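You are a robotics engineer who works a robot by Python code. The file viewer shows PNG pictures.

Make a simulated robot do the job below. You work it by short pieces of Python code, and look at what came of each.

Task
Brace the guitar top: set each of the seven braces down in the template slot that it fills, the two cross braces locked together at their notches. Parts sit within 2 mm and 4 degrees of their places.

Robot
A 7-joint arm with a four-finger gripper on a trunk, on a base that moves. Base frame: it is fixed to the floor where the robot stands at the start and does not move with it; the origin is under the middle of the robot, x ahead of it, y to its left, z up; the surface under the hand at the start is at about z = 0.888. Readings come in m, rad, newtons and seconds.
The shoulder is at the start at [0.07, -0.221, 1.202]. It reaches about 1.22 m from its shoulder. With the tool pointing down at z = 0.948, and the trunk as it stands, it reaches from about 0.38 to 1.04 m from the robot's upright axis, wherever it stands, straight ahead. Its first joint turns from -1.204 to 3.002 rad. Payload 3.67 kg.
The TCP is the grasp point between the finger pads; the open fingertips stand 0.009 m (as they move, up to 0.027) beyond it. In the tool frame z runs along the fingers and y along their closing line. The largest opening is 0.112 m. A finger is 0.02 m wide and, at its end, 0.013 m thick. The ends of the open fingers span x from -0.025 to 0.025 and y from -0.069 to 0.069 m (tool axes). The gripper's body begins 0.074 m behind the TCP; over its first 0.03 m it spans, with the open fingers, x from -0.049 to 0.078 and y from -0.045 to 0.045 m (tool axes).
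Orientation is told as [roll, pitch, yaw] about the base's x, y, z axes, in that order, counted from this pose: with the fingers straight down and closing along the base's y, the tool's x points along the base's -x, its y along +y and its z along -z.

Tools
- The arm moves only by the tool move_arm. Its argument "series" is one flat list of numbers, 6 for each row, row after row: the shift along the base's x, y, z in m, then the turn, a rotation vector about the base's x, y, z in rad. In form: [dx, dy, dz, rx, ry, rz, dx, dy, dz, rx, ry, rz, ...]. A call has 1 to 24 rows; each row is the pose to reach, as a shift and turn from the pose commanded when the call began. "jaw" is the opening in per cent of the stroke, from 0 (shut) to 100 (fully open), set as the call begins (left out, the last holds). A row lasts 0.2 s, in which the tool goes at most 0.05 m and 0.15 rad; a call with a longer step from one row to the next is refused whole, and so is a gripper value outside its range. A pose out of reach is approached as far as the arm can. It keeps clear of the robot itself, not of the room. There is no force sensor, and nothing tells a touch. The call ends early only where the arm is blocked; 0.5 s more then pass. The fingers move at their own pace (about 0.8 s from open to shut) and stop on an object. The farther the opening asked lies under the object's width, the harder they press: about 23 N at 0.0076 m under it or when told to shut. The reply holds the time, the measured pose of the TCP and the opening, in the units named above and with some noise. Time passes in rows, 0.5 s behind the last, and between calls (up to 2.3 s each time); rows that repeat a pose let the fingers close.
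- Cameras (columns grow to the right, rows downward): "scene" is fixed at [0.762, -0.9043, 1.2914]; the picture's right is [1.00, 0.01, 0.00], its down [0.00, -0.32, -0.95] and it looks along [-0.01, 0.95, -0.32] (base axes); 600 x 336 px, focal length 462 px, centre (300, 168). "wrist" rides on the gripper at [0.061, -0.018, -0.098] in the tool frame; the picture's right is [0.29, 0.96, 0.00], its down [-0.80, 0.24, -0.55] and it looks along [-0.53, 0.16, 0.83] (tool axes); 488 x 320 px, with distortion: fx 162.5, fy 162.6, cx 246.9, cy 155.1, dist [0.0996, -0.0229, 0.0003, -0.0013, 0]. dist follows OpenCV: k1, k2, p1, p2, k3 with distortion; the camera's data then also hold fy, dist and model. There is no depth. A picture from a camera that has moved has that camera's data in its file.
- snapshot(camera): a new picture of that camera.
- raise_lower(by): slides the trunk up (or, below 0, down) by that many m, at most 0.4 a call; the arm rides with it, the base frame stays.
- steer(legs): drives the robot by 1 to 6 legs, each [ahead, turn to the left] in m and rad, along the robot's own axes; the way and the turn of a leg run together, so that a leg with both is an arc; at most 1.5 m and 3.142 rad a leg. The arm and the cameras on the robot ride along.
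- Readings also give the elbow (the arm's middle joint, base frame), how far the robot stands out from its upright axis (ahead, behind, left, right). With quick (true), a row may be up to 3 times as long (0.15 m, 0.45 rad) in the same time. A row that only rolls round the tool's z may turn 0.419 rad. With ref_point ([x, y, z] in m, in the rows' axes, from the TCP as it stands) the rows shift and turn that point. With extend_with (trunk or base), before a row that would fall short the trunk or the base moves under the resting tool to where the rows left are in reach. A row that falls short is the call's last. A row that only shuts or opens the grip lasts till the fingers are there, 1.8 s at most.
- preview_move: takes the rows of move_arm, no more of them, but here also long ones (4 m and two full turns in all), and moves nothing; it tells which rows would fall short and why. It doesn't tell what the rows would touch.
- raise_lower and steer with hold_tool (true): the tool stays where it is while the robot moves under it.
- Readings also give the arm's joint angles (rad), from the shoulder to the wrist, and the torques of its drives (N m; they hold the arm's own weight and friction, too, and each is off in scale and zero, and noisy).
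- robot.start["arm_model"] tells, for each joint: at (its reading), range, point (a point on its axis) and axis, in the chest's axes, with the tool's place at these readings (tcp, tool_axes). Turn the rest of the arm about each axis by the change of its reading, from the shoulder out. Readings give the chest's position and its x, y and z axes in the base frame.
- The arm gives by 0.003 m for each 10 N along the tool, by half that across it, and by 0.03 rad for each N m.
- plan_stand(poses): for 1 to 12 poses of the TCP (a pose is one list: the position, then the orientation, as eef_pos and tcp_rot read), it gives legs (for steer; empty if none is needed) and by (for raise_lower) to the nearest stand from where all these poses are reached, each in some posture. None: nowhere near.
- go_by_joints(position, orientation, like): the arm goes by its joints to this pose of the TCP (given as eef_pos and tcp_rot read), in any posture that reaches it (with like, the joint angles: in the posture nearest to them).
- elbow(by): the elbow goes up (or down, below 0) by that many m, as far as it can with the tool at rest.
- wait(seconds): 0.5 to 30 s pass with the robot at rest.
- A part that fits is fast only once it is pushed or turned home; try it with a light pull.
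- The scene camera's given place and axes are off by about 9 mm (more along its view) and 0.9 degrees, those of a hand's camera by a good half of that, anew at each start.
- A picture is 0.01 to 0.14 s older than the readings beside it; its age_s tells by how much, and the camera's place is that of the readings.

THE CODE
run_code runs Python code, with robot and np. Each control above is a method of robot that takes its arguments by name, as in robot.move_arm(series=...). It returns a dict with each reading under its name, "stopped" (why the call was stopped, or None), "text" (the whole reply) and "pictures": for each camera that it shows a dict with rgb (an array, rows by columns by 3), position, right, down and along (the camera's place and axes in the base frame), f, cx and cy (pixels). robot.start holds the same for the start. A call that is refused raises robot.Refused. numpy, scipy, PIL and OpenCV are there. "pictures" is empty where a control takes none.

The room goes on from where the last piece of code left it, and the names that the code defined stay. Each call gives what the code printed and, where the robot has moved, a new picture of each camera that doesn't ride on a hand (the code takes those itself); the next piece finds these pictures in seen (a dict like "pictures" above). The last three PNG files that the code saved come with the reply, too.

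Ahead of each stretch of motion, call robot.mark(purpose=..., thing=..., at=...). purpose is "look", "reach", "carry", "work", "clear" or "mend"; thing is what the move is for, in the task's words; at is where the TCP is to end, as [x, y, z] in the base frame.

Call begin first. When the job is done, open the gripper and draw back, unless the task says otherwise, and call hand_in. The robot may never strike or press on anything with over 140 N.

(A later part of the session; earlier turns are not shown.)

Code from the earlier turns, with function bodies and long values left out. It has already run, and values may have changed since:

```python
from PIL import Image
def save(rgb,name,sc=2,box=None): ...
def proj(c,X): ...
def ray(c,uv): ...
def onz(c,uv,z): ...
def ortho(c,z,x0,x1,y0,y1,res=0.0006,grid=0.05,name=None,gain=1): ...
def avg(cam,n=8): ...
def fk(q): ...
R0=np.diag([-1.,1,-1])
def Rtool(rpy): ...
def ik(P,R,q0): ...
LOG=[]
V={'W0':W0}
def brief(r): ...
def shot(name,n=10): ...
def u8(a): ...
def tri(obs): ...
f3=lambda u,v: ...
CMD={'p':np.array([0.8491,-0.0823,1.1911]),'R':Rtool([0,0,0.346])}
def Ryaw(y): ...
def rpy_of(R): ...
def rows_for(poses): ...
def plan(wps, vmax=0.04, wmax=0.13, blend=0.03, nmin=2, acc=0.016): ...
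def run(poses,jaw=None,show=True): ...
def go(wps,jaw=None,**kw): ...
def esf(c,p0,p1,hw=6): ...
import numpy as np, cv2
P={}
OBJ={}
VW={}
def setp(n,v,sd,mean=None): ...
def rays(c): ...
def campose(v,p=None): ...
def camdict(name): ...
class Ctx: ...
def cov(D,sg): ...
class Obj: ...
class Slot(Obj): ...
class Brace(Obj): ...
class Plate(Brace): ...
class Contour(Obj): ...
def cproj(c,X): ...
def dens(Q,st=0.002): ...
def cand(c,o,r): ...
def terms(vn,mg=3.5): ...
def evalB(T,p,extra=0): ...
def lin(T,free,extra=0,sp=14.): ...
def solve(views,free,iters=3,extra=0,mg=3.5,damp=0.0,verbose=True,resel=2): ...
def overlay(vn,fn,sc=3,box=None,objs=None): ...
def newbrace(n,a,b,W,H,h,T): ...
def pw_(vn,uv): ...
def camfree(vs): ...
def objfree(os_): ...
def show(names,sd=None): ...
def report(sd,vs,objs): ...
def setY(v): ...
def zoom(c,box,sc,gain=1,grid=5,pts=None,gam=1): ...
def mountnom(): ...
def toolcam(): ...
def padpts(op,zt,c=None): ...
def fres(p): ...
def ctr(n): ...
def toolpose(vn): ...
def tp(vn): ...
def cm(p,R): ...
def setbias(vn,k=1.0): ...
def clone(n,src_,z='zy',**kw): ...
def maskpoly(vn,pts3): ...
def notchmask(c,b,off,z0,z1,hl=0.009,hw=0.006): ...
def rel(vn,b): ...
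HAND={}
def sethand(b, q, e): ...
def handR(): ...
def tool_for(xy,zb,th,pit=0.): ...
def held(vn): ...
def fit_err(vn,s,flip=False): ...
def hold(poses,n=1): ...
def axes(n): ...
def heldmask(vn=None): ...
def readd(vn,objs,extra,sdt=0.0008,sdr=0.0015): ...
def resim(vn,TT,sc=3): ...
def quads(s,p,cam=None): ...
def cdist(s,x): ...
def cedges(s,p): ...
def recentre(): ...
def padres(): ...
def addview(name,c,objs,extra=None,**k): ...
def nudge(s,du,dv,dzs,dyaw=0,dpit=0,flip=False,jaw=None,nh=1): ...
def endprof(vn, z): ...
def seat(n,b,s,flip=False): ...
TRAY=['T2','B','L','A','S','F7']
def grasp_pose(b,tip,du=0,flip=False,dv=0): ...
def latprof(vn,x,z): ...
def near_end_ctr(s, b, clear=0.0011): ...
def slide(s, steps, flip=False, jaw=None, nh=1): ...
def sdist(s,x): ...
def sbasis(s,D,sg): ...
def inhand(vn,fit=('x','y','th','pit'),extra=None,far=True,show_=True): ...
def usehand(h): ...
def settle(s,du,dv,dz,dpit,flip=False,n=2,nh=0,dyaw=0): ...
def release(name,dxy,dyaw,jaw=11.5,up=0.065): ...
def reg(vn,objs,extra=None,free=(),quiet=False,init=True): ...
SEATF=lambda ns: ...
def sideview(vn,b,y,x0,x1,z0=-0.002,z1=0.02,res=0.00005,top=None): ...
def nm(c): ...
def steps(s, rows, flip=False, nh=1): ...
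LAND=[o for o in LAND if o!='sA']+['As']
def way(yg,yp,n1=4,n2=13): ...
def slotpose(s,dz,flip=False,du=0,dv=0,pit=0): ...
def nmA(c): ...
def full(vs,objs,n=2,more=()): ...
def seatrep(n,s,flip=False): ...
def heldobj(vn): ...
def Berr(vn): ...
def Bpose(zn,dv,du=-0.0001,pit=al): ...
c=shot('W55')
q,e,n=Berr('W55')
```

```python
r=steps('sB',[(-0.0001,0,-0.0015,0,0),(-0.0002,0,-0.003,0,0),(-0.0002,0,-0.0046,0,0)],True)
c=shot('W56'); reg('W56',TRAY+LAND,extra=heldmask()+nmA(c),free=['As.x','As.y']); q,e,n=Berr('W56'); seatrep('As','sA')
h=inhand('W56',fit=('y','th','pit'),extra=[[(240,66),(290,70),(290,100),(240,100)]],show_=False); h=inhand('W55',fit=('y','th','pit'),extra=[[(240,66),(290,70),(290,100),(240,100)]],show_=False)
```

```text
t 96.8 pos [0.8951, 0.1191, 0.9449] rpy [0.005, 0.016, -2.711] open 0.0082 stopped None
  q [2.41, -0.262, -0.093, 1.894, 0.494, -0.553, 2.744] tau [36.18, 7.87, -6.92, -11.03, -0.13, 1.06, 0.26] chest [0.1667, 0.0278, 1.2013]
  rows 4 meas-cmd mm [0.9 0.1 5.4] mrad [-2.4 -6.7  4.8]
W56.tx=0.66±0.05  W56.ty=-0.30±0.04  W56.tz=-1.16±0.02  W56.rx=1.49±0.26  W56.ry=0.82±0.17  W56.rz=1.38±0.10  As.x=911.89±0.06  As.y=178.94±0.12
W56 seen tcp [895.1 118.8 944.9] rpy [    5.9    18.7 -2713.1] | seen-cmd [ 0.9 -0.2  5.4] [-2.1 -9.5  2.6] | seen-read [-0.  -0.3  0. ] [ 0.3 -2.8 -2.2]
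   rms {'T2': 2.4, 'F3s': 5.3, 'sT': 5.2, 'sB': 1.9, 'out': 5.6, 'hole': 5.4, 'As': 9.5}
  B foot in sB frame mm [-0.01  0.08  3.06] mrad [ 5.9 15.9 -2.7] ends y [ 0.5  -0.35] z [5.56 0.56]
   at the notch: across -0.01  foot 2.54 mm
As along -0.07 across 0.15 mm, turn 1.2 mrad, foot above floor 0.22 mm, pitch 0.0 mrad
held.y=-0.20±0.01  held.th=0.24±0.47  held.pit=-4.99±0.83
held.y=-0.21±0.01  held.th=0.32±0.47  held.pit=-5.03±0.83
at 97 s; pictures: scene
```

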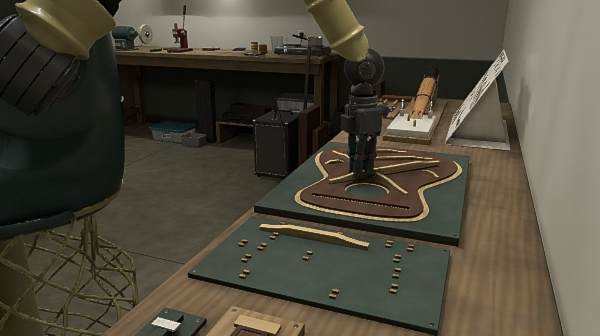

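```python
import inspect
c=shot('W57')
save(zoom(c,(0,0,488,320),3,grid=0),'a.png') if save.__code__.co_varnames[0]!='fn' else None
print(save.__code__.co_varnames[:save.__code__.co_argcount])
s=avg('scene',8)
save(zoom(s,(250,90,520,230),5,grid=10),'b.png')
print(LOG[-1]['text'])
```

```text
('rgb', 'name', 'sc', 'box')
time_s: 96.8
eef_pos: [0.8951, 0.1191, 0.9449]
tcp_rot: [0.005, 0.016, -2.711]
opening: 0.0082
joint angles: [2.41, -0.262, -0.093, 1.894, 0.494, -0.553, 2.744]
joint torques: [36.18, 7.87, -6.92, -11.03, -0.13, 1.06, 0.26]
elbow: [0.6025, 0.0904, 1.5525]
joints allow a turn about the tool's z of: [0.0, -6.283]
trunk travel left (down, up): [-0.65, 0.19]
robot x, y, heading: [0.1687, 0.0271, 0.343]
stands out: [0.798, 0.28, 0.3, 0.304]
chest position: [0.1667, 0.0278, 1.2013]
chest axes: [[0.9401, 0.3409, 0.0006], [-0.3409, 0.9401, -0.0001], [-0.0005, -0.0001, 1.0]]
at 97 s; pictures: none, as the robot has not moved
```

View /tmp/a.png

```text
The path /tmp/a.png does not exist. Please provide a valid path.
```

```python
import os
Image.fromarray(zoom(c,(0,0,488,320),3,grid=0)).save('a.png')
Image.fromarray(zoom(s,(250,90,520,230),5,grid=10)).save('b.png')
print(os.path.getsize('a.png'))
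```

```text
772177
at 97 s; pictures: a.png, b.png
```

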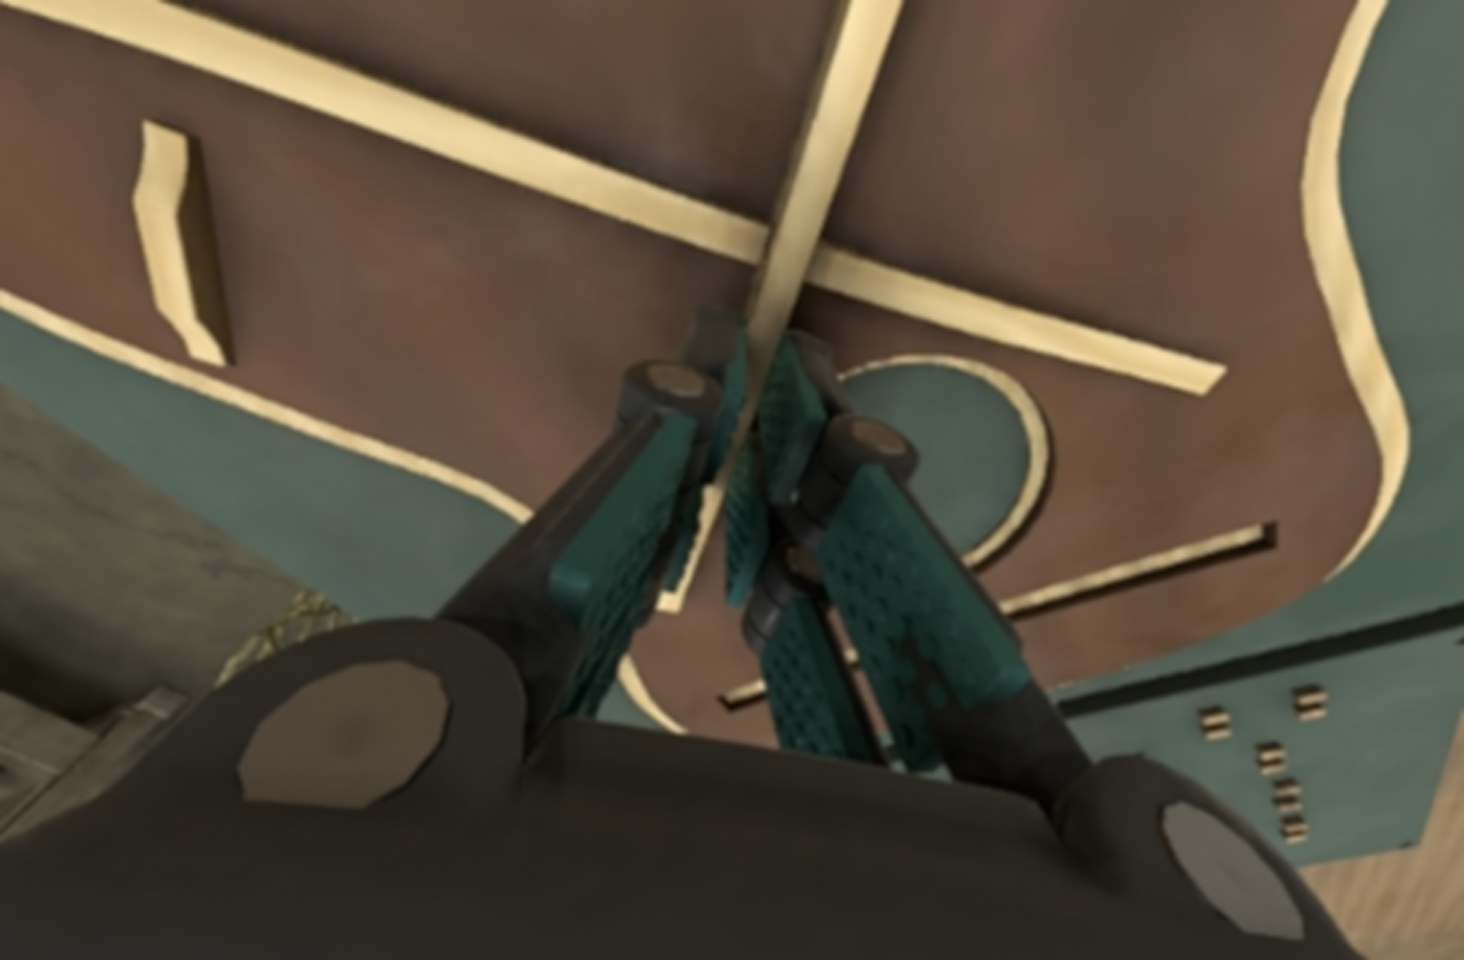

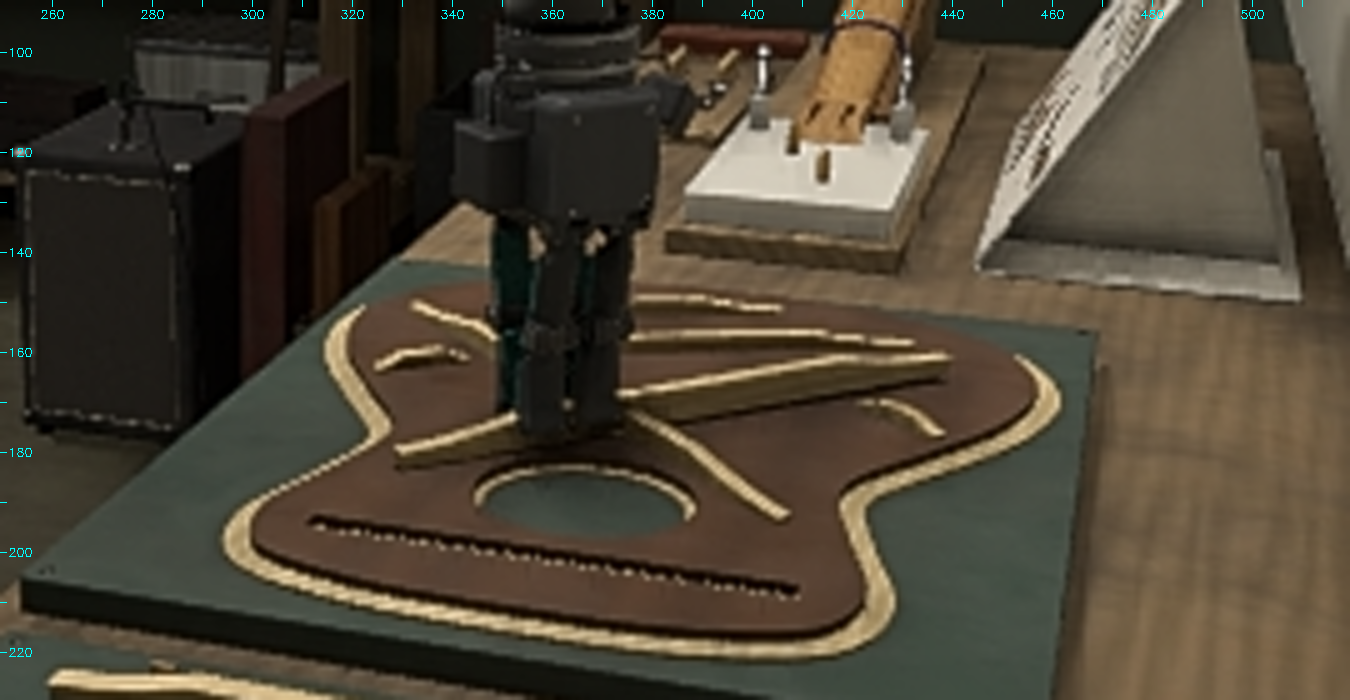

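```python
ims=[]
c=shot('W57',n=24)
for vn in ['W54','W55','W57']:
    if vn in V: ims.append(zoom(V[vn],(238,55,288,115),10,gain=1.3,gam=0.7))
Image.fromarray(np.hstack(ims)).save('a.png')
for k in ['W53','W54','W55','W56','W57']:
    if k in V: print(k,V[k]['eef'],V[k]['rpy'],V[k]['read']['joint torques'])
print(HAND)
print(robot.start['arm_model'])
```

```text
W53 [0.8935 0.12   0.9535] [ 0.004  0.011 -2.712] [40.67, 8.07, -6.74, -9.99, 0.04, 0.19, 0.07]
W54 [0.8946 0.1183 0.9486] [ 0.004  0.011 -2.712] [40.93, 7.94, -6.48, -11.05, -0.08, 0.05, 0.13]
W55 [0.8941 0.1199 0.9459] [ 0.004  0.011 -2.712] [40.64, 7.66, -6.51, -10.81, 0.04, 0.11, 0.18]
W56 [0.8951 0.1191 0.9449] [ 0.005  0.016 -2.711] [36.18, 7.87, -6.92, -11.03, -0.13, 1.06, 0.26]
W57 [0.8951 0.1191 0.9449] [ 0.005  0.016 -2.711] [36.18, 7.87, -6.92, -11.03, -0.13, 1.06, 0.26]
{'b': 'B', 'o': array([-0.07220527, -0.00025   , -0.0372569 ]), 'pit': -0.0028, 'yaw': 0.0}
{'at': [2.90807, 0.04276, -0.21363, 2.045, 0.01117, -0.85957, -0.22497], 'range': [[-1.15192, 2.96706], [-0.40143, 2.56563], [-2.56563, 2.56563], [0.03491, 2.51327], [-2.86234, 2.86234], [-2.00713, 2.00713], [-3.00197, 3.00197]], 'point': [[0.0698, -0.1358, 0.0001], [0.0698, -0.2211, 0.0002], [0.1059, -0.2277, 0.1518], [0.2247, -0.2509, 0.497], [0.3615, -0.2818, 0.4245], [0.6025, -0.337, 0.2115], [0.6025, -0.337, 0.1565]], 'axis': [[0.0, -1.0, 0.0003], [0.9729, -0.0001, -0.2312], [0.231, -0.0424, 0.972], [0.2159, 0.9764, -0.0087], [0.7386, -0.1692, -0.6526], [-0.223, -0.9748, 0.0003], [0.0002, -0.0003, -1.0]], 'slides': [False, False, False, False, False, False, False], 'tcp': [0.6026, -0.3371, -0.01], 'tool_axes': [[-1.0, 0.0, -0.0002], [0.0, 1.0, -0.0003], [0.0002, -0.0003, -1.0]]}
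at 97 s; pictures: a.png
```

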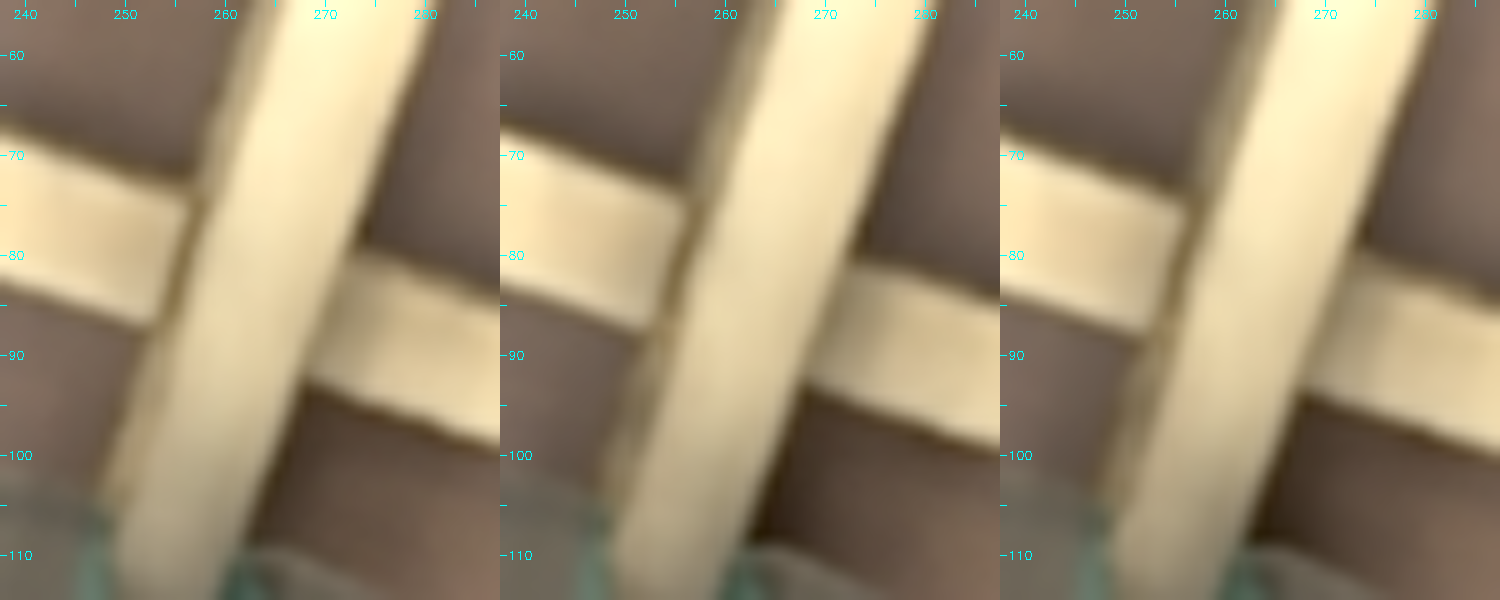

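```python
names=[k for k in V if k.startswith('W') and k[1:].isdigit() and int(k[1:])>=48]
for k in names: print(k,V[k]['eef'],V[k]['rpy'],V[k]['opening'])
ims=[zoom(V[vn],(240,55,280,115),10,gain=1.3,gam=0.7) for vn in names[:8]]
Image.fromarray(np.hstack(ims[:4])).save('a.png'); Image.fromarray(np.hstack(ims[4:])).save('b.png')
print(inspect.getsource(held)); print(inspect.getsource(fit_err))
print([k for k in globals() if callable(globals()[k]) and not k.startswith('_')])
```

```text
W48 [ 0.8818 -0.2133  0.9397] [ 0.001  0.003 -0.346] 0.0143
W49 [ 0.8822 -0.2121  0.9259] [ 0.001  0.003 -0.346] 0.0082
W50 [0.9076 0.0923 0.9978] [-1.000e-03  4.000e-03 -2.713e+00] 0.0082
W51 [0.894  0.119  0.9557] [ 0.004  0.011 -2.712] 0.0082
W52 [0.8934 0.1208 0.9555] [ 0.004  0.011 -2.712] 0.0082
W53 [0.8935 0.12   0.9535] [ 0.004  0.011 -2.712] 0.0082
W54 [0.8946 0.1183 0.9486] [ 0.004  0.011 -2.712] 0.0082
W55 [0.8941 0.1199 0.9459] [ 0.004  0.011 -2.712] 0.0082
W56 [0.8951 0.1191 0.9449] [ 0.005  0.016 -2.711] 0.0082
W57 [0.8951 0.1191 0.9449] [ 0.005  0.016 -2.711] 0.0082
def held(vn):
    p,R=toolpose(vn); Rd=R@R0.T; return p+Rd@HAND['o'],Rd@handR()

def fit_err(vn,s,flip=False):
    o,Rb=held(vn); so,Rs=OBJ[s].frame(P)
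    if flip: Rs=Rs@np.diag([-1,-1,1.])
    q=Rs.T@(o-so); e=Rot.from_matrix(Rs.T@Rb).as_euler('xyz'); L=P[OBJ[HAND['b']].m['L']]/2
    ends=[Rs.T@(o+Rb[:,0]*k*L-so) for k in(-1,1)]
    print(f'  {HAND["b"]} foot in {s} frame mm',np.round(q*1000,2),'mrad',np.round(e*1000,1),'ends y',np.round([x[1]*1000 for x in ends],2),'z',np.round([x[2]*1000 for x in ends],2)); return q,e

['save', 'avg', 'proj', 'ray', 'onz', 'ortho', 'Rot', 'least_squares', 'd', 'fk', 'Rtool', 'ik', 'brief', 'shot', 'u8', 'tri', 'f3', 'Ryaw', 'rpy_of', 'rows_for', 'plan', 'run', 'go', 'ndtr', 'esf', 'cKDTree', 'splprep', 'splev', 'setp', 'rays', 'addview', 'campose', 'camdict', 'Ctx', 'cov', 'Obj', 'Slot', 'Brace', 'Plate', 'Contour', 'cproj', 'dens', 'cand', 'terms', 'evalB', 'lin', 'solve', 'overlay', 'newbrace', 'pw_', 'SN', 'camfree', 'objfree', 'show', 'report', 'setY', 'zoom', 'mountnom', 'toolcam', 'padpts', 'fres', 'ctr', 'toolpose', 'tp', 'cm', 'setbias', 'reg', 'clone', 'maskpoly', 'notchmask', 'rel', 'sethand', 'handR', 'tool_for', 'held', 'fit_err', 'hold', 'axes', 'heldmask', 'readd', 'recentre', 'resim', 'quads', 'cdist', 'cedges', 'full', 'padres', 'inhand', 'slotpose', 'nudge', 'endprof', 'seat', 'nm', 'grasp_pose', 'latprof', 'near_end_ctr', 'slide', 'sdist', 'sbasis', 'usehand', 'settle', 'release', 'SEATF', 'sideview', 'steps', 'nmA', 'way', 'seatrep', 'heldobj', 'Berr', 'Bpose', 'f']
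at 97 s; pictures: a.png, b.png
```

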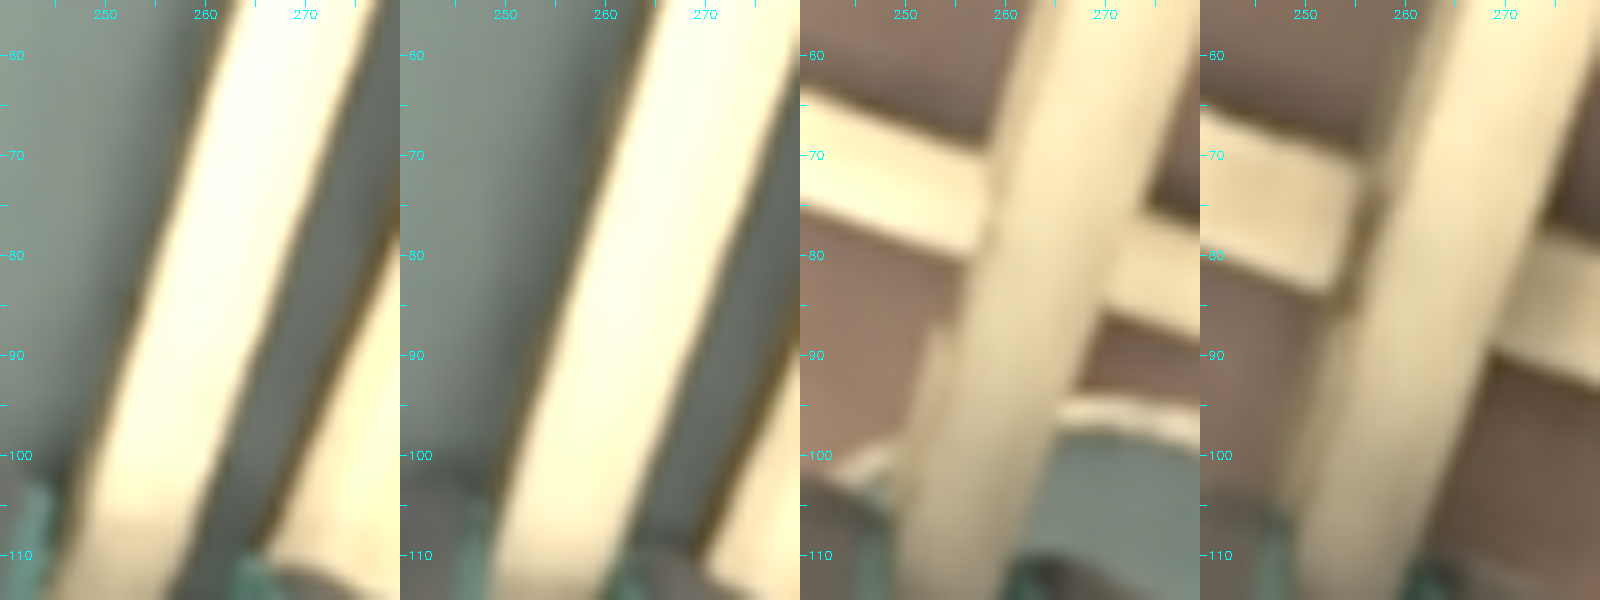

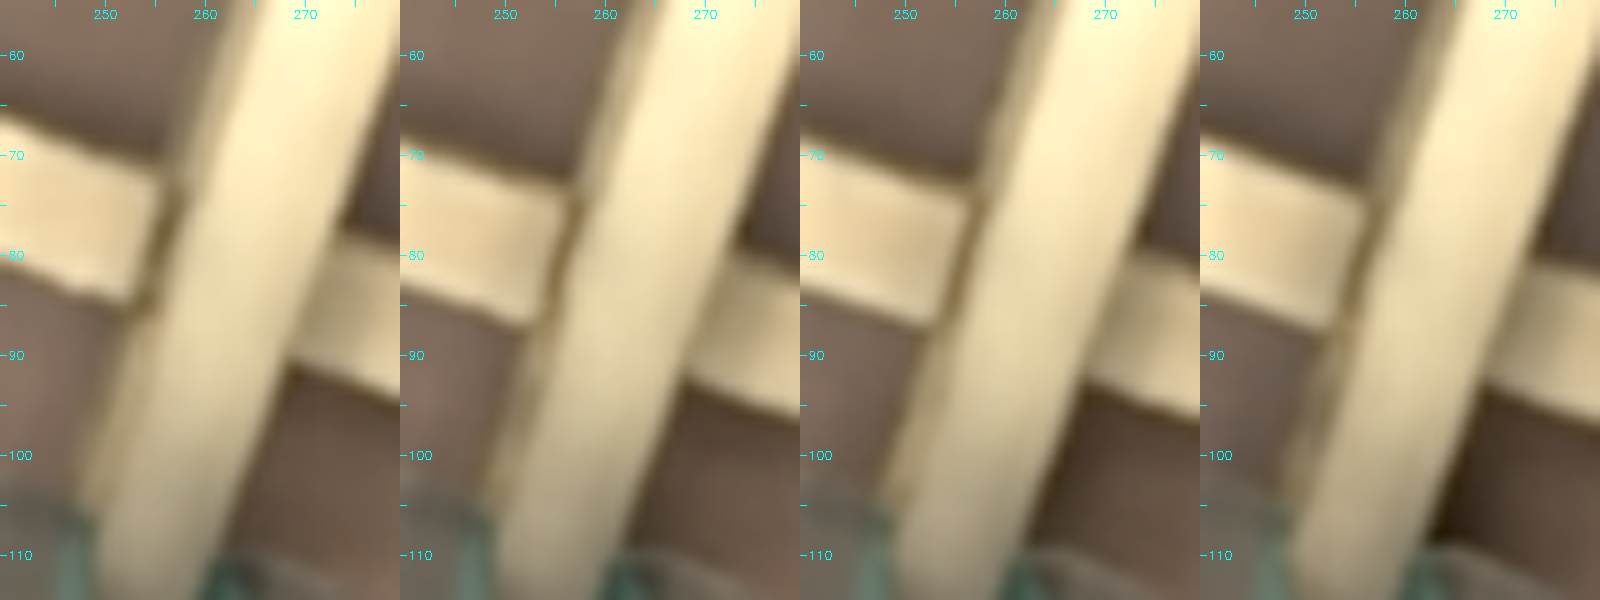

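```python
ct=toolcam()
def handstrip(vn,x0=0.020,x1=0.045,y0=-0.009,y1=0.009,z=0.0,res=0.00004):
    # plane at height z over B's foot, in B's in-hand frame
    xs=np.arange(x0,x1,res); X,Y=np.meshgrid(xs,np.arange(y1,y0,-res)); Q=np.stack([X,Y,np.full_like(X,z)],-1)
    Pd=Q@handR().T+HAND['o']
    uv=cproj(ct,Pd@R0)[0].astype(np.float32)
    return xs,np.arange(y1,y0,-res),cv2.remap(V[vn]['rgb'].astype(np.float32),uv[...,0],uv[...,1],cv2.INTER_CUBIC)
ims=[]
for vn in ['W50','W51','W52','W55','W57']:
    xs,ys,im=handstrip(vn,y0=-0.009,y1=-0.001,res=0.00003)
    im=u8(255*(np.maximum(im,0)/255)**0.8*1.3).copy()
    for x in range(21,45):
        u=int((x/1000-0.02)/0.00003); cv2.line(im,(u,0),(u,12 if x%5==0 else 5),(0,255,255))
        if x%5==0: cv2.putText(im,'%d'%x,(u-8,26),0,0.45,(0,255,255))
    v=int((-0.001+0.00383)/0.00003); cv2.line(im,(0,v),(15,v),(255,0,0))
    ims.append(im)
Image.fromarray(np.vstack(ims)).save('a.png')
print(ct['position'],ct['position']@R0.T)
```

```text
[ 0.05720513 -0.01676641 -0.09236111] [-0.05720513 -0.01676641  0.09236111]
at 97 s; pictures: a.png
```

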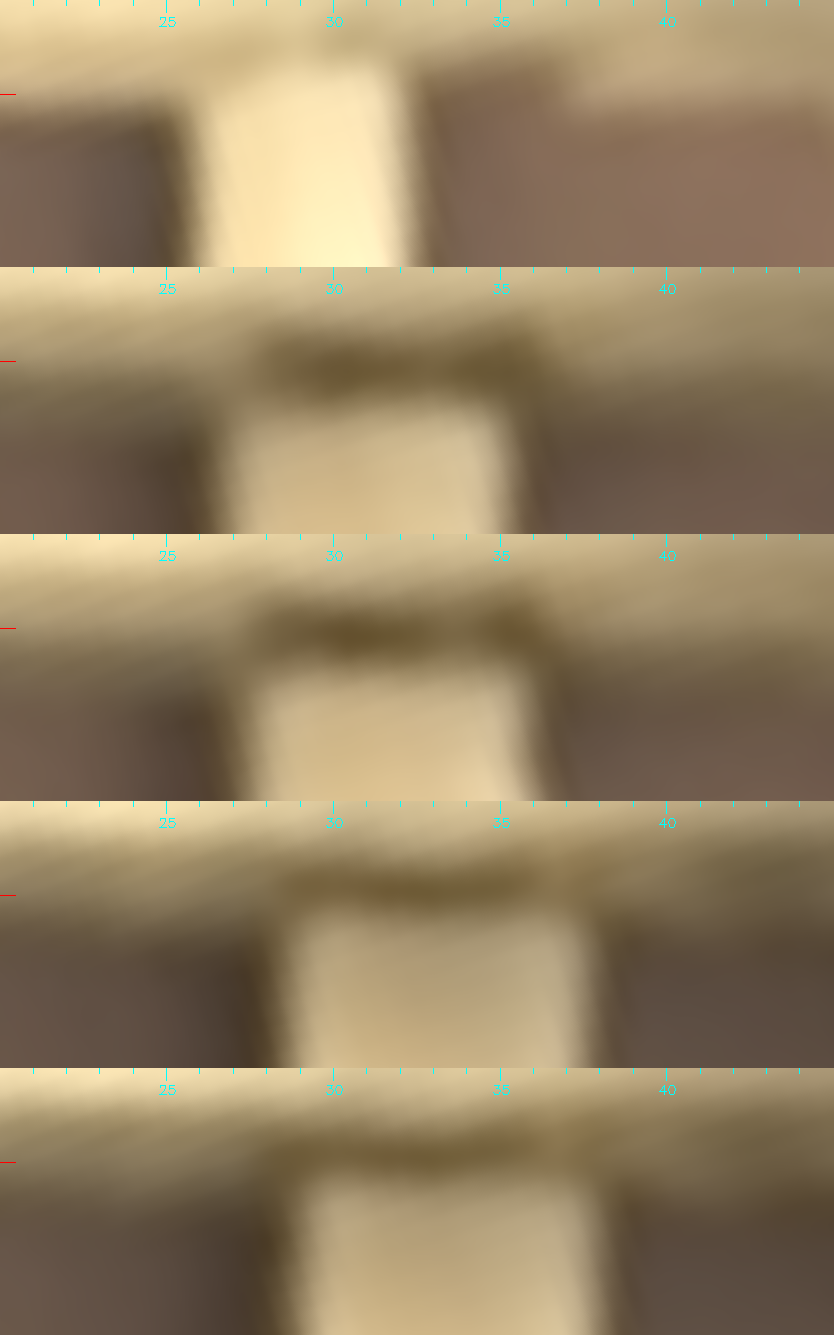

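```python
xs,ys,im=handstrip('W57',x0=0.015,x1=0.05,y0=-0.03,y1=0.03,z=0.00835,res=0.00005)
out=u8(255*(np.maximum(im,0)/255)**0.8*1.2).copy()
for x in range(16,50):
    u=int((x/1000-0.015)/0.00005); cv2.line(out,(u,0),(u,12 if x%5==0 else 5),(0,255,255))
    if x%5==0: cv2.putText(out,'%d'%x,(u-8,26),0,0.45,(0,255,255))
Image.fromarray(out).save('a.png')
Yv=im@np.array([.299,.587,.114])
for y in np.r_[np.arange(-28,-5,3),np.arange(7,29,3)]:
    m=abs(ys-y/1000)<0.0015; p=Yv[m].mean(0)
    g=np.gradient(cv2.GaussianBlur(p[None].astype(np.float32),(0,0),4)[0])
    print(y, round(xs[g.argmax()]*1e3,2), round(xs[g.argmin()]*1e3,2))
```

```text
-28 28.35 36.55
-25 28.25 36.4
-22 28.3 36.45
-19 28.25 36.5
-16 28.25 36.5
-13 28.25 36.4
-10 28.25 36.35
-7 28.25 36.4
7 27.25 36.4
10 28.2 36.35
13 28.15 36.3
16 28.3 36.3
19 28.1 36.3
22 28.15 36.2
25 28.1 36.3
28 28.05 36.3
at 97 s; pictures: a.png
```

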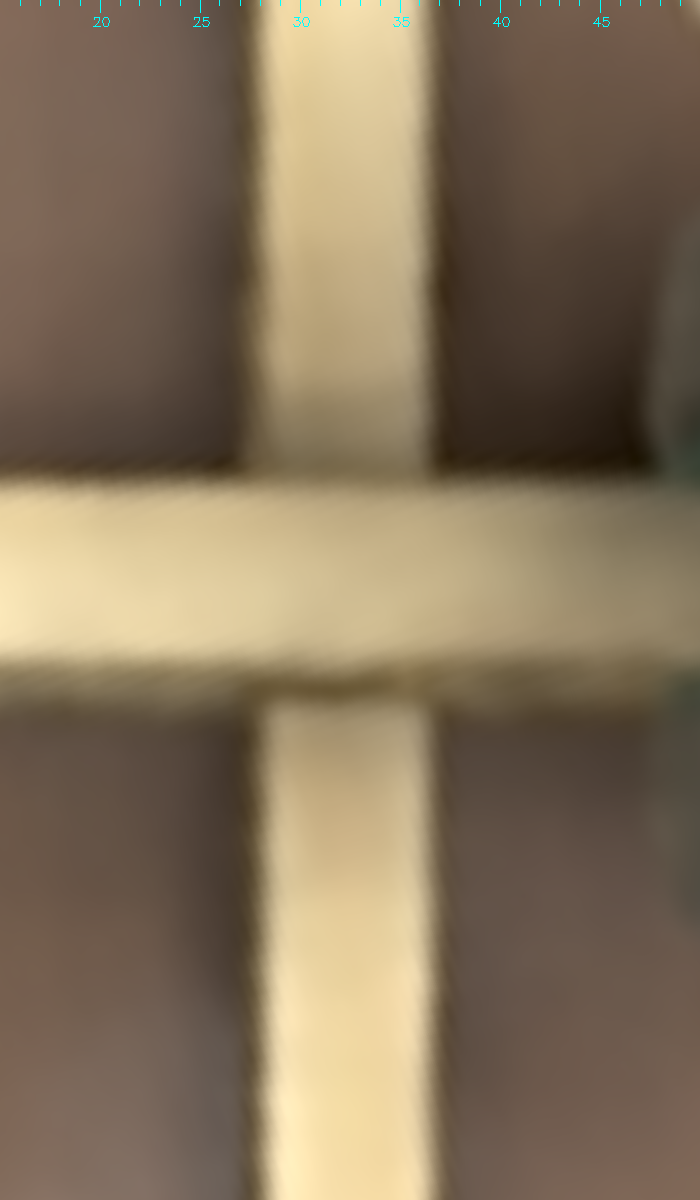

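```python
def yprof(vn,xa,xb,z):
    xs,ys,im=handstrip(vn,x0=xa,x1=xb,y0=-0.010,y1=0.010,z=z,res=0.00005)
    Yl=((np.maximum(im,0)/255)**2.2)@np.array([.299,.587,.114]); Yg=im@np.array([.299,.587,.114])
    return ys,Yl.mean(1),Yg.mean(1)
def edges(ys,p,n=4):
    g=np.gradient(cv2.GaussianBlur(p[None].astype(np.float32),(0,0),2)[0]); a=abs(g)
    idx=[i for i in range(3,len(a)-3) if a[i]==a[i-3:i+4].max() and a[i]>0.15*a.max()]
    return [(round(ys[i]*1e3,2),int(np.sign(-g[i])),round(float(a[i]/a.max()),2)) for i in idx]
for vn in ['W51','W52','W53','W54','W55','W57']:
    print(vn)
    for xa,xb in[(0.005,0.022),(0.0295,0.035),(0.039,0.044)]:
        ys,pl,pg=yprof(vn,xa,xb,0.0167); print('  top',xa,edges(ys,pl))
    o,Rb=held(vn); zA=P['As.z']+P['A.H']-(o+Rb[:,0]*0.0325)[2]
    ys,pl,pg=yprof(vn,0.0295,0.035,zA); print('  Atop z',round(zA*1e3,2),edges(ys,pl))
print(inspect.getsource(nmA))
print([ (k,np.round(V[k]['eef'],3)) for k in V if k in ('W43','W44','W45','W46','W47')])
```

```text
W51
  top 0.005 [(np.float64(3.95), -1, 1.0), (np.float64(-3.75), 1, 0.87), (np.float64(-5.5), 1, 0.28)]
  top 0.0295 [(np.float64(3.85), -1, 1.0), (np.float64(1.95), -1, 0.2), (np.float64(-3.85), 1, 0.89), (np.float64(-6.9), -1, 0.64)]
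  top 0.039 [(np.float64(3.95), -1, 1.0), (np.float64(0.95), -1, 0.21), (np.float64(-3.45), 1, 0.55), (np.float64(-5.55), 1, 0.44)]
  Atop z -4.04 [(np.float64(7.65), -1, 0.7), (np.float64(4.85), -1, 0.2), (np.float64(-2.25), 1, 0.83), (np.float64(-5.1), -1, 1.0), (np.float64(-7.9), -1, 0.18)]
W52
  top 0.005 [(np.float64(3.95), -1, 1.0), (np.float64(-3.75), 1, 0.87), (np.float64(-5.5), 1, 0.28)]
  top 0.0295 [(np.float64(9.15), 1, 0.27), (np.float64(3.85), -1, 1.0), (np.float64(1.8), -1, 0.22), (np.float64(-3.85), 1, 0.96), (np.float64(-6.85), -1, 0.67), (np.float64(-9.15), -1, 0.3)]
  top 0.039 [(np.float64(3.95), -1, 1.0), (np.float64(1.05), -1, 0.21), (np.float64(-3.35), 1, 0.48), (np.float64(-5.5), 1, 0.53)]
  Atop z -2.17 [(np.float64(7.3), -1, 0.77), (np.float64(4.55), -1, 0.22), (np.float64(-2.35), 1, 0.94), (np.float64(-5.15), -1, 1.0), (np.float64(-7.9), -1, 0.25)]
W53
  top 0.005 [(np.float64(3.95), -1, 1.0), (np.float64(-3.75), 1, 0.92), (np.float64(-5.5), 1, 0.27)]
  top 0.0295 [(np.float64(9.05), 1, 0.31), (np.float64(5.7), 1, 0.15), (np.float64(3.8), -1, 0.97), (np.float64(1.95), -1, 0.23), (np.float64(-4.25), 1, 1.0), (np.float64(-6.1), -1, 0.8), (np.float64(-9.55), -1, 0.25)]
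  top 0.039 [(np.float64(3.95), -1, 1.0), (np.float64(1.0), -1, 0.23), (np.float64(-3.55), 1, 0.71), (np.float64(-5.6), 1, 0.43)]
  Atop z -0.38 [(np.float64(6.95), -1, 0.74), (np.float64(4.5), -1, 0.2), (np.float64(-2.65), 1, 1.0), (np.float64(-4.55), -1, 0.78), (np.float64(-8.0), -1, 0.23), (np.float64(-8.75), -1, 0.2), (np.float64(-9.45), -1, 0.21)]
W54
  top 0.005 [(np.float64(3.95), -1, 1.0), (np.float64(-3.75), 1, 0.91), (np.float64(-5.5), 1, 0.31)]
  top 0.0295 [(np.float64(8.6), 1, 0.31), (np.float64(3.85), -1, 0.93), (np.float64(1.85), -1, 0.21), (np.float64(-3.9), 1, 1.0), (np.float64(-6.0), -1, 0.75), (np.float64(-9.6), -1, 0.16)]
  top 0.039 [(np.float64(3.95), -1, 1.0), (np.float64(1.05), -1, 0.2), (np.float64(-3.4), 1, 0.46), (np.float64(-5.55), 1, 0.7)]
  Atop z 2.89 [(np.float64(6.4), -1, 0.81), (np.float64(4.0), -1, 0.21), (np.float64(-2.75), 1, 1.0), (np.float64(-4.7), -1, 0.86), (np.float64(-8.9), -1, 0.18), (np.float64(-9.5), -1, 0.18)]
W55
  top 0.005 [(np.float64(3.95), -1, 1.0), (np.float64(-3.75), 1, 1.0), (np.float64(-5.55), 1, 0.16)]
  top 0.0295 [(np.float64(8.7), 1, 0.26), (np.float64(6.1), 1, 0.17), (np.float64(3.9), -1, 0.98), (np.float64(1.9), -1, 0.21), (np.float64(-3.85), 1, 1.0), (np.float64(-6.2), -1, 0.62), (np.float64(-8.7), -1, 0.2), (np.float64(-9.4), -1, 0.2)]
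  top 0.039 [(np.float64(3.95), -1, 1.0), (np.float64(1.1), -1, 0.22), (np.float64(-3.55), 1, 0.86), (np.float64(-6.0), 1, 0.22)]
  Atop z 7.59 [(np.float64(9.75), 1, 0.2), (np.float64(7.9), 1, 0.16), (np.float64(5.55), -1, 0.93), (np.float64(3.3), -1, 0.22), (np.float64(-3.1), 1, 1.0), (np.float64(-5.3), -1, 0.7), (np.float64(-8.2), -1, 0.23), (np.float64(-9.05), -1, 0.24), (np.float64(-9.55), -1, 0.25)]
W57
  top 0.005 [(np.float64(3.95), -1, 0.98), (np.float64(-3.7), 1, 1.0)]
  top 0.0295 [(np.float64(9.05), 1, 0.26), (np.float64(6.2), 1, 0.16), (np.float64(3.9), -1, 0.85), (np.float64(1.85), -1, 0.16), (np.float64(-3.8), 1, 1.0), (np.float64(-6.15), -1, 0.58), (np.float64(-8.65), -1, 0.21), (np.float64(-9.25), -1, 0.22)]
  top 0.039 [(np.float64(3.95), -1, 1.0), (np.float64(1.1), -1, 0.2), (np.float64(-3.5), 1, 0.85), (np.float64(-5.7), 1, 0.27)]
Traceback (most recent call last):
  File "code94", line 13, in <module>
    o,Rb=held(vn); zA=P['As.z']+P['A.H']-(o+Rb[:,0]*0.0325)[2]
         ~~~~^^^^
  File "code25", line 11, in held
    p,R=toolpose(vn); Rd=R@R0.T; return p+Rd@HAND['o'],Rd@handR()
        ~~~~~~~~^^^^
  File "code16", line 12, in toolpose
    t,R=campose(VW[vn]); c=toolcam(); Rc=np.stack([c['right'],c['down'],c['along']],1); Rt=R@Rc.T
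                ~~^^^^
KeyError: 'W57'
at 97 s; pictures: none, as the robot has not moved
```

```python
for k in V:
    if k in VW and k.startswith('W'):
        cc=camdict(k); pos=cc['position']
        o,R=OBJ['As'].frame(P)
        if int(''.join(ch for ch in k if ch.isdigit()))>=36: print(k,np.round(V[k]['eef'],3),np.round(V[k]['rpy'],2),V[k]['opening'],'cam in As',np.round(R.T@(pos-o),3))
# crossing in A's frame
o,R=OBJ['As'].frame(P); so,Rs=OBJ['sB'].frame(P)
M=np.c_[R[:2,0],-Rs[:2,0]]; ab=np.linalg.solve(M,(so-o)[:2]); print('crossing along A, along sB',ab)
```

```text
W36 [1.001 0.263 0.94 ] [-0.   -0.02  0.07] 0.0073 cam in As [-0.043  0.055  0.132]
W37 [1.    0.263 0.938] [-0.   -0.02  0.07] 0.0073 cam in As [-0.043  0.054  0.129]
W38 [1.    0.264 0.935] [-0.    0.    0.08] 0.0073 cam in As [-0.043  0.055  0.128]
W39 [0.982 0.218 1.   ] [-0.   -0.    0.04] 0.0127 cam in As [-0.012  0.021  0.192]
W40 [ 0.779 -0.271  0.943] [-0.    0.   -0.35] 0.0156 cam in As [ 0.325 -0.361  0.135]
W41 [ 0.781 -0.27   0.925] [-0.    0.   -0.36] 0.0077 cam in As [ 0.325 -0.36   0.118]
W42 [0.913 0.18  0.947] [ 0.   -0.01 -1.14] 0.0077 cam in As [-0.059 -0.015  0.14 ]
W43 [0.911 0.179 0.944] [-0.   -0.02 -1.15] 0.0077 cam in As [-0.058 -0.017  0.138]
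W44 [0.911 0.178 0.942] [-0.   -0.01 -1.14] 0.0077 cam in As [-0.057 -0.017  0.134]
W45 [0.911 0.18  0.94 ] [-0.   -0.01 -1.14] 0.0077 cam in As [-0.059 -0.017  0.131]
W46 [0.911 0.18  0.936] [ 0.   -0.   -1.14] 0.0077 cam in As [-0.057 -0.017  0.129]
W47 [0.9   0.135 0.999] [ 0.    0.   -1.06] 0.0143 cam in As [-0.02  -0.05   0.193]
W48 [ 0.882 -0.213  0.94 ] [ 0.    0.   -0.35] 0.0143 cam in As [ 0.315 -0.244  0.134]
W49 [ 0.882 -0.212  0.926] [ 0.    0.   -0.35] 0.0082 cam in As [ 0.315 -0.243  0.119]
W50 [0.908 0.092 0.998] [-0.    0.   -2.71] 0.0082 cam in As [0.06  0.018 0.19 ]
W51 [0.894 0.119 0.956] [ 0.    0.01 -2.71] 0.0082 cam in As [0.03  0.015 0.15 ]
W52 [0.893 0.121 0.956] [ 0.    0.01 -2.71] 0.0082 cam in As [0.03  0.016 0.149]
W53 [0.894 0.12  0.954] [ 0.    0.01 -2.71] 0.0082 cam in As [0.03  0.017 0.147]
W54 [0.895 0.118 0.949] [ 0.    0.01 -2.71] 0.0082 cam in As [0.03  0.016 0.143]
W55 [0.894 0.12  0.946] [ 0.    0.01 -2.71] 0.0082 cam in As [0.031 0.016 0.139]
W56 [0.895 0.119 0.945] [ 0.    0.02 -2.71] 0.0082 cam in As [0.03  0.015 0.138]
crossing along A, along sB [ 0.04769446 -0.03239408]
at 97 s; pictures: none, as the robot has not moved
```

```python
cands=[]
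for k in VW:
    if not k.startswith('W') or k not in V: continue
    n_=int(''.join(ch for ch in k if ch.isdigit()) or 0)
    b='A' if n_<=41 else 'As'
    if 42<=n_<=45: continue
    cc=camdict(k); o,R=OBJ[b].frame(P)
    Q=np.array([[0.043,0,0.0167],[0.052,0,0.0167]])@R.T+o
    uv,zz=cproj(cc,Q)
    if (uv[:,0]>5).all() and (uv[:,0]<483).all() and (uv[:,1]>5).all() and (uv[:,1]<315).all() and (np.array(zz)>0).all():
        L_=np.linalg.norm(uv[0]-uv[1])
        if L_>4: cands.append((k,b)); print(k,b,np.round(uv.mean(0)),round(L_,1),np.round(R.T@(cc['position']-o),3))
ims=[]
for k,b in cands:
    im=sideview(k,b,0,0.036,0.059,res=0.00007,top=0.0167); cv2.putText(im,k,(5,300),0,0.6,(255,255,255)); ims.append(im)
while len(ims)%5: ims.append(np.zeros_like(ims[0]))
Image.fromarray(np.vstack([np.hstack(ims[i:i+5]) for i in range(0,len(ims),5)])).save('a.png')
```

```text
W2 A [155. 134.] 4.6 [-0.119  0.104  0.273]
W3 A [115. 196.] 5.5 [-0.133  0.099  0.153]
W4 A [114. 197.] 5.5 [-0.133  0.098  0.151]
W5 A [165. 208.] 5.3 [-0.123  0.049  0.142]
W6 A [162. 217.] 5.3 [-0.123  0.048  0.13 ]
W7 A [163. 219.] 5.3 [-0.123  0.046  0.128]
W15 A [346.  71.] 17.8 [ 0.058 -0.067  0.142]
W16 A [357.  70.] 20.6 [ 0.058 -0.065  0.127]
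W24 A [254. 198.] 6.0 [-0.083 -0.049  0.143]
W25 A [252. 209.] 6.3 [-0.083 -0.048  0.128]
W32 A [202. 162.] 7.4 [-0.053  0.012  0.145]
W33 A [198. 174.] 7.8 [-0.053  0.011  0.128]
W40 A [231. 173.] 7.0 [-0.058 -0.017  0.146]
W41 A [230. 184.] 7.3 [-0.058 -0.016  0.129]
W46 As [230. 184.] 7.3 [-0.057 -0.017  0.129]
W47 As [264. 131.] 7.3 [-0.02  -0.05   0.193]
W50 As [226.  64.] 10.3 [0.06  0.018 0.19 ]
W51 As [260.  80.] 12.0 [0.03  0.015 0.15 ]
W52 As [260.  81.] 12.1 [0.03  0.016 0.149]
W53 As [261.  83.] 12.2 [0.03  0.017 0.147]
W54 As [261.  84.] 12.5 [0.03  0.016 0.143]
W55 As [261.  84.] 13.0 [0.031 0.016 0.139]
W56 As [261.  84.] 13.0 [0.03  0.015 0.138]
at 97 s; pictures: a.png
```

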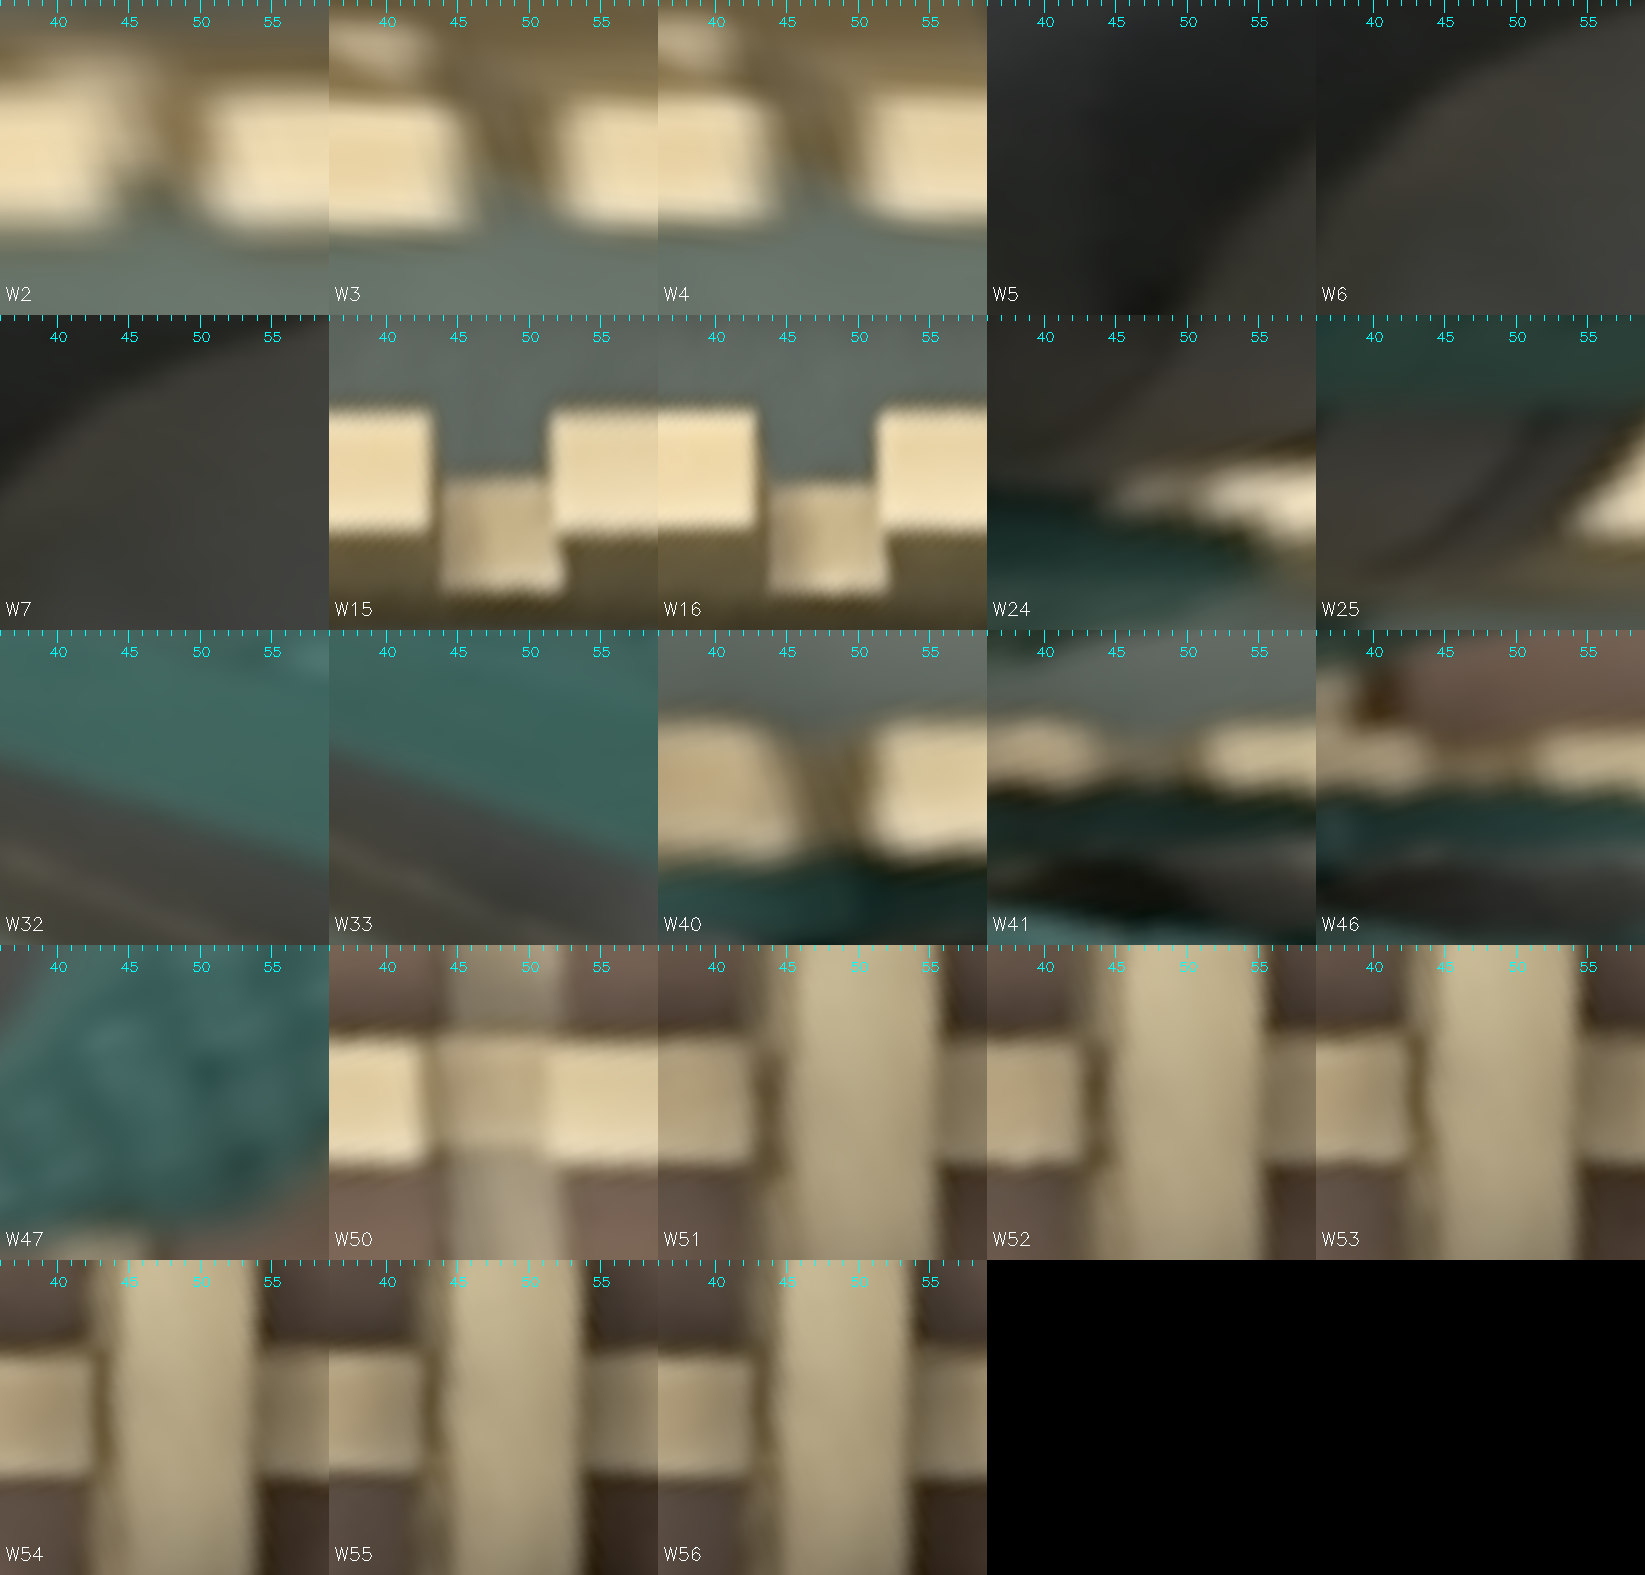

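```python
def gapAB(vn):
    o,Rb=held(vn); zA=P['As.z']+P['A.H']-(o+Rb[:,0]*0.0325)[2]
    ys,pl,pg=yprof(vn,0.0295,0.035,zA); e1=[e for e in edges(ys,pl) if e[1]==-1 and -7<e[0]<-3.5]
    ys,pl,pg=yprof(vn,0.005,0.022,0.0167); e2=[e[0] for e in edges(ys,pl) if e[2]>0.7]
    xs,ys,im=handstrip(vn,x0=0.02,x1=0.045,y0=-0.02,y1=0.02,z=zA,res=0.00005); Yv=im@np.array([.299,.587,.114]); ee=[]
    for m in (ys<-0.008,ys>0.011):
        g=np.gradient(cv2.GaussianBlur(Yv[m].mean(0)[None].astype(np.float32),(0,0),4)[0]); ee.append((xs[g.argmax()]+xs[g.argmin()])*500)
    print('   A top over foot %.2f; near shoulder'%(zA*1e3),[(float(a),c_) for a,b,c_ in e1],'B top edges',np.round(e2,2),'A centre along B',np.round(ee,2))
tgt=CMD['p']+[0,0,-0.004]
robot.mark(purpose='carry',thing='cross brace with the notch underneath',at=[float(x) for x in tgt])
r=steps('sB',[(0,-0.0002,0.003,0,0),(-0.0003,-0.0009,0.0040,0,0)],True)
print(r['joint torques'])
c=shot('W58',n=16); reg('W58',TRAY+LAND,extra=heldmask()+nmA(c),free=['As.x','As.y']); Berr('W58'); gapAB('W58')
Image.fromarray(np.hstack([zoom(V[vn],(238,55,288,115),10,gain=1.3,gam=0.7) for vn in('W57','W58')])).save('a.png')
```

```text
t 98.1 pos [0.8947, 0.121, 0.9452] rpy [0.005, 0.012, -2.714] open 0.0082 stopped None
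  q [2.41, -0.265, -0.093, 1.89, 0.492, -0.562, 2.745] tau [40.07, 7.17, -6.88, -10.05, -0.06, -0.12, 0.13] chest [0.1688, 0.0275, 1.2013]
  rows 3 meas-cmd mm [0.6 1.1 1.7] mrad [-4.  -3.   1.8]
[40.07, 7.17, -6.88, -10.05, -0.06, -0.12, 0.13]
W58.tx=0.63±0.05  W58.ty=-0.26±0.04  W58.tz=-1.82±0.02  W58.rx=2.59±0.24  W58.ry=-0.89±0.17  W58.rz=-0.50±0.10  As.x=911.92±0.07  As.y=178.85±0.14
W58 seen tcp [895.5 120.1 945.2] rpy [    3.9    12.6 -2711.5] | seen-cmd [1.5 0.2 1.7] [-2.7 -3.1  4.3] | seen-read [ 0.8 -0.9  0. ] [ 1.3 -0.1  2.5]
   rms {'T2': 2.4, 'F3s': 6.2, 'sT': 4.9, 'out': 5.7, 'hole': 6.4, 'As': 8.8}
  B foot in sB frame mm [-0.75 -1.1   2.91] mrad [ 3.9  9.8 -1. ] ends y [-0.94 -1.27] z [4.45 1.37]
   at the notch: across -1.14  foot 2.60 mm
   A top over foot 8.43; near shoulder [(-4.65, 0.27)] B top edges [ 3.95 -3.7 ] A centre along B [33.08 33.08]
at 98 s; pictures: scene, a.png
```

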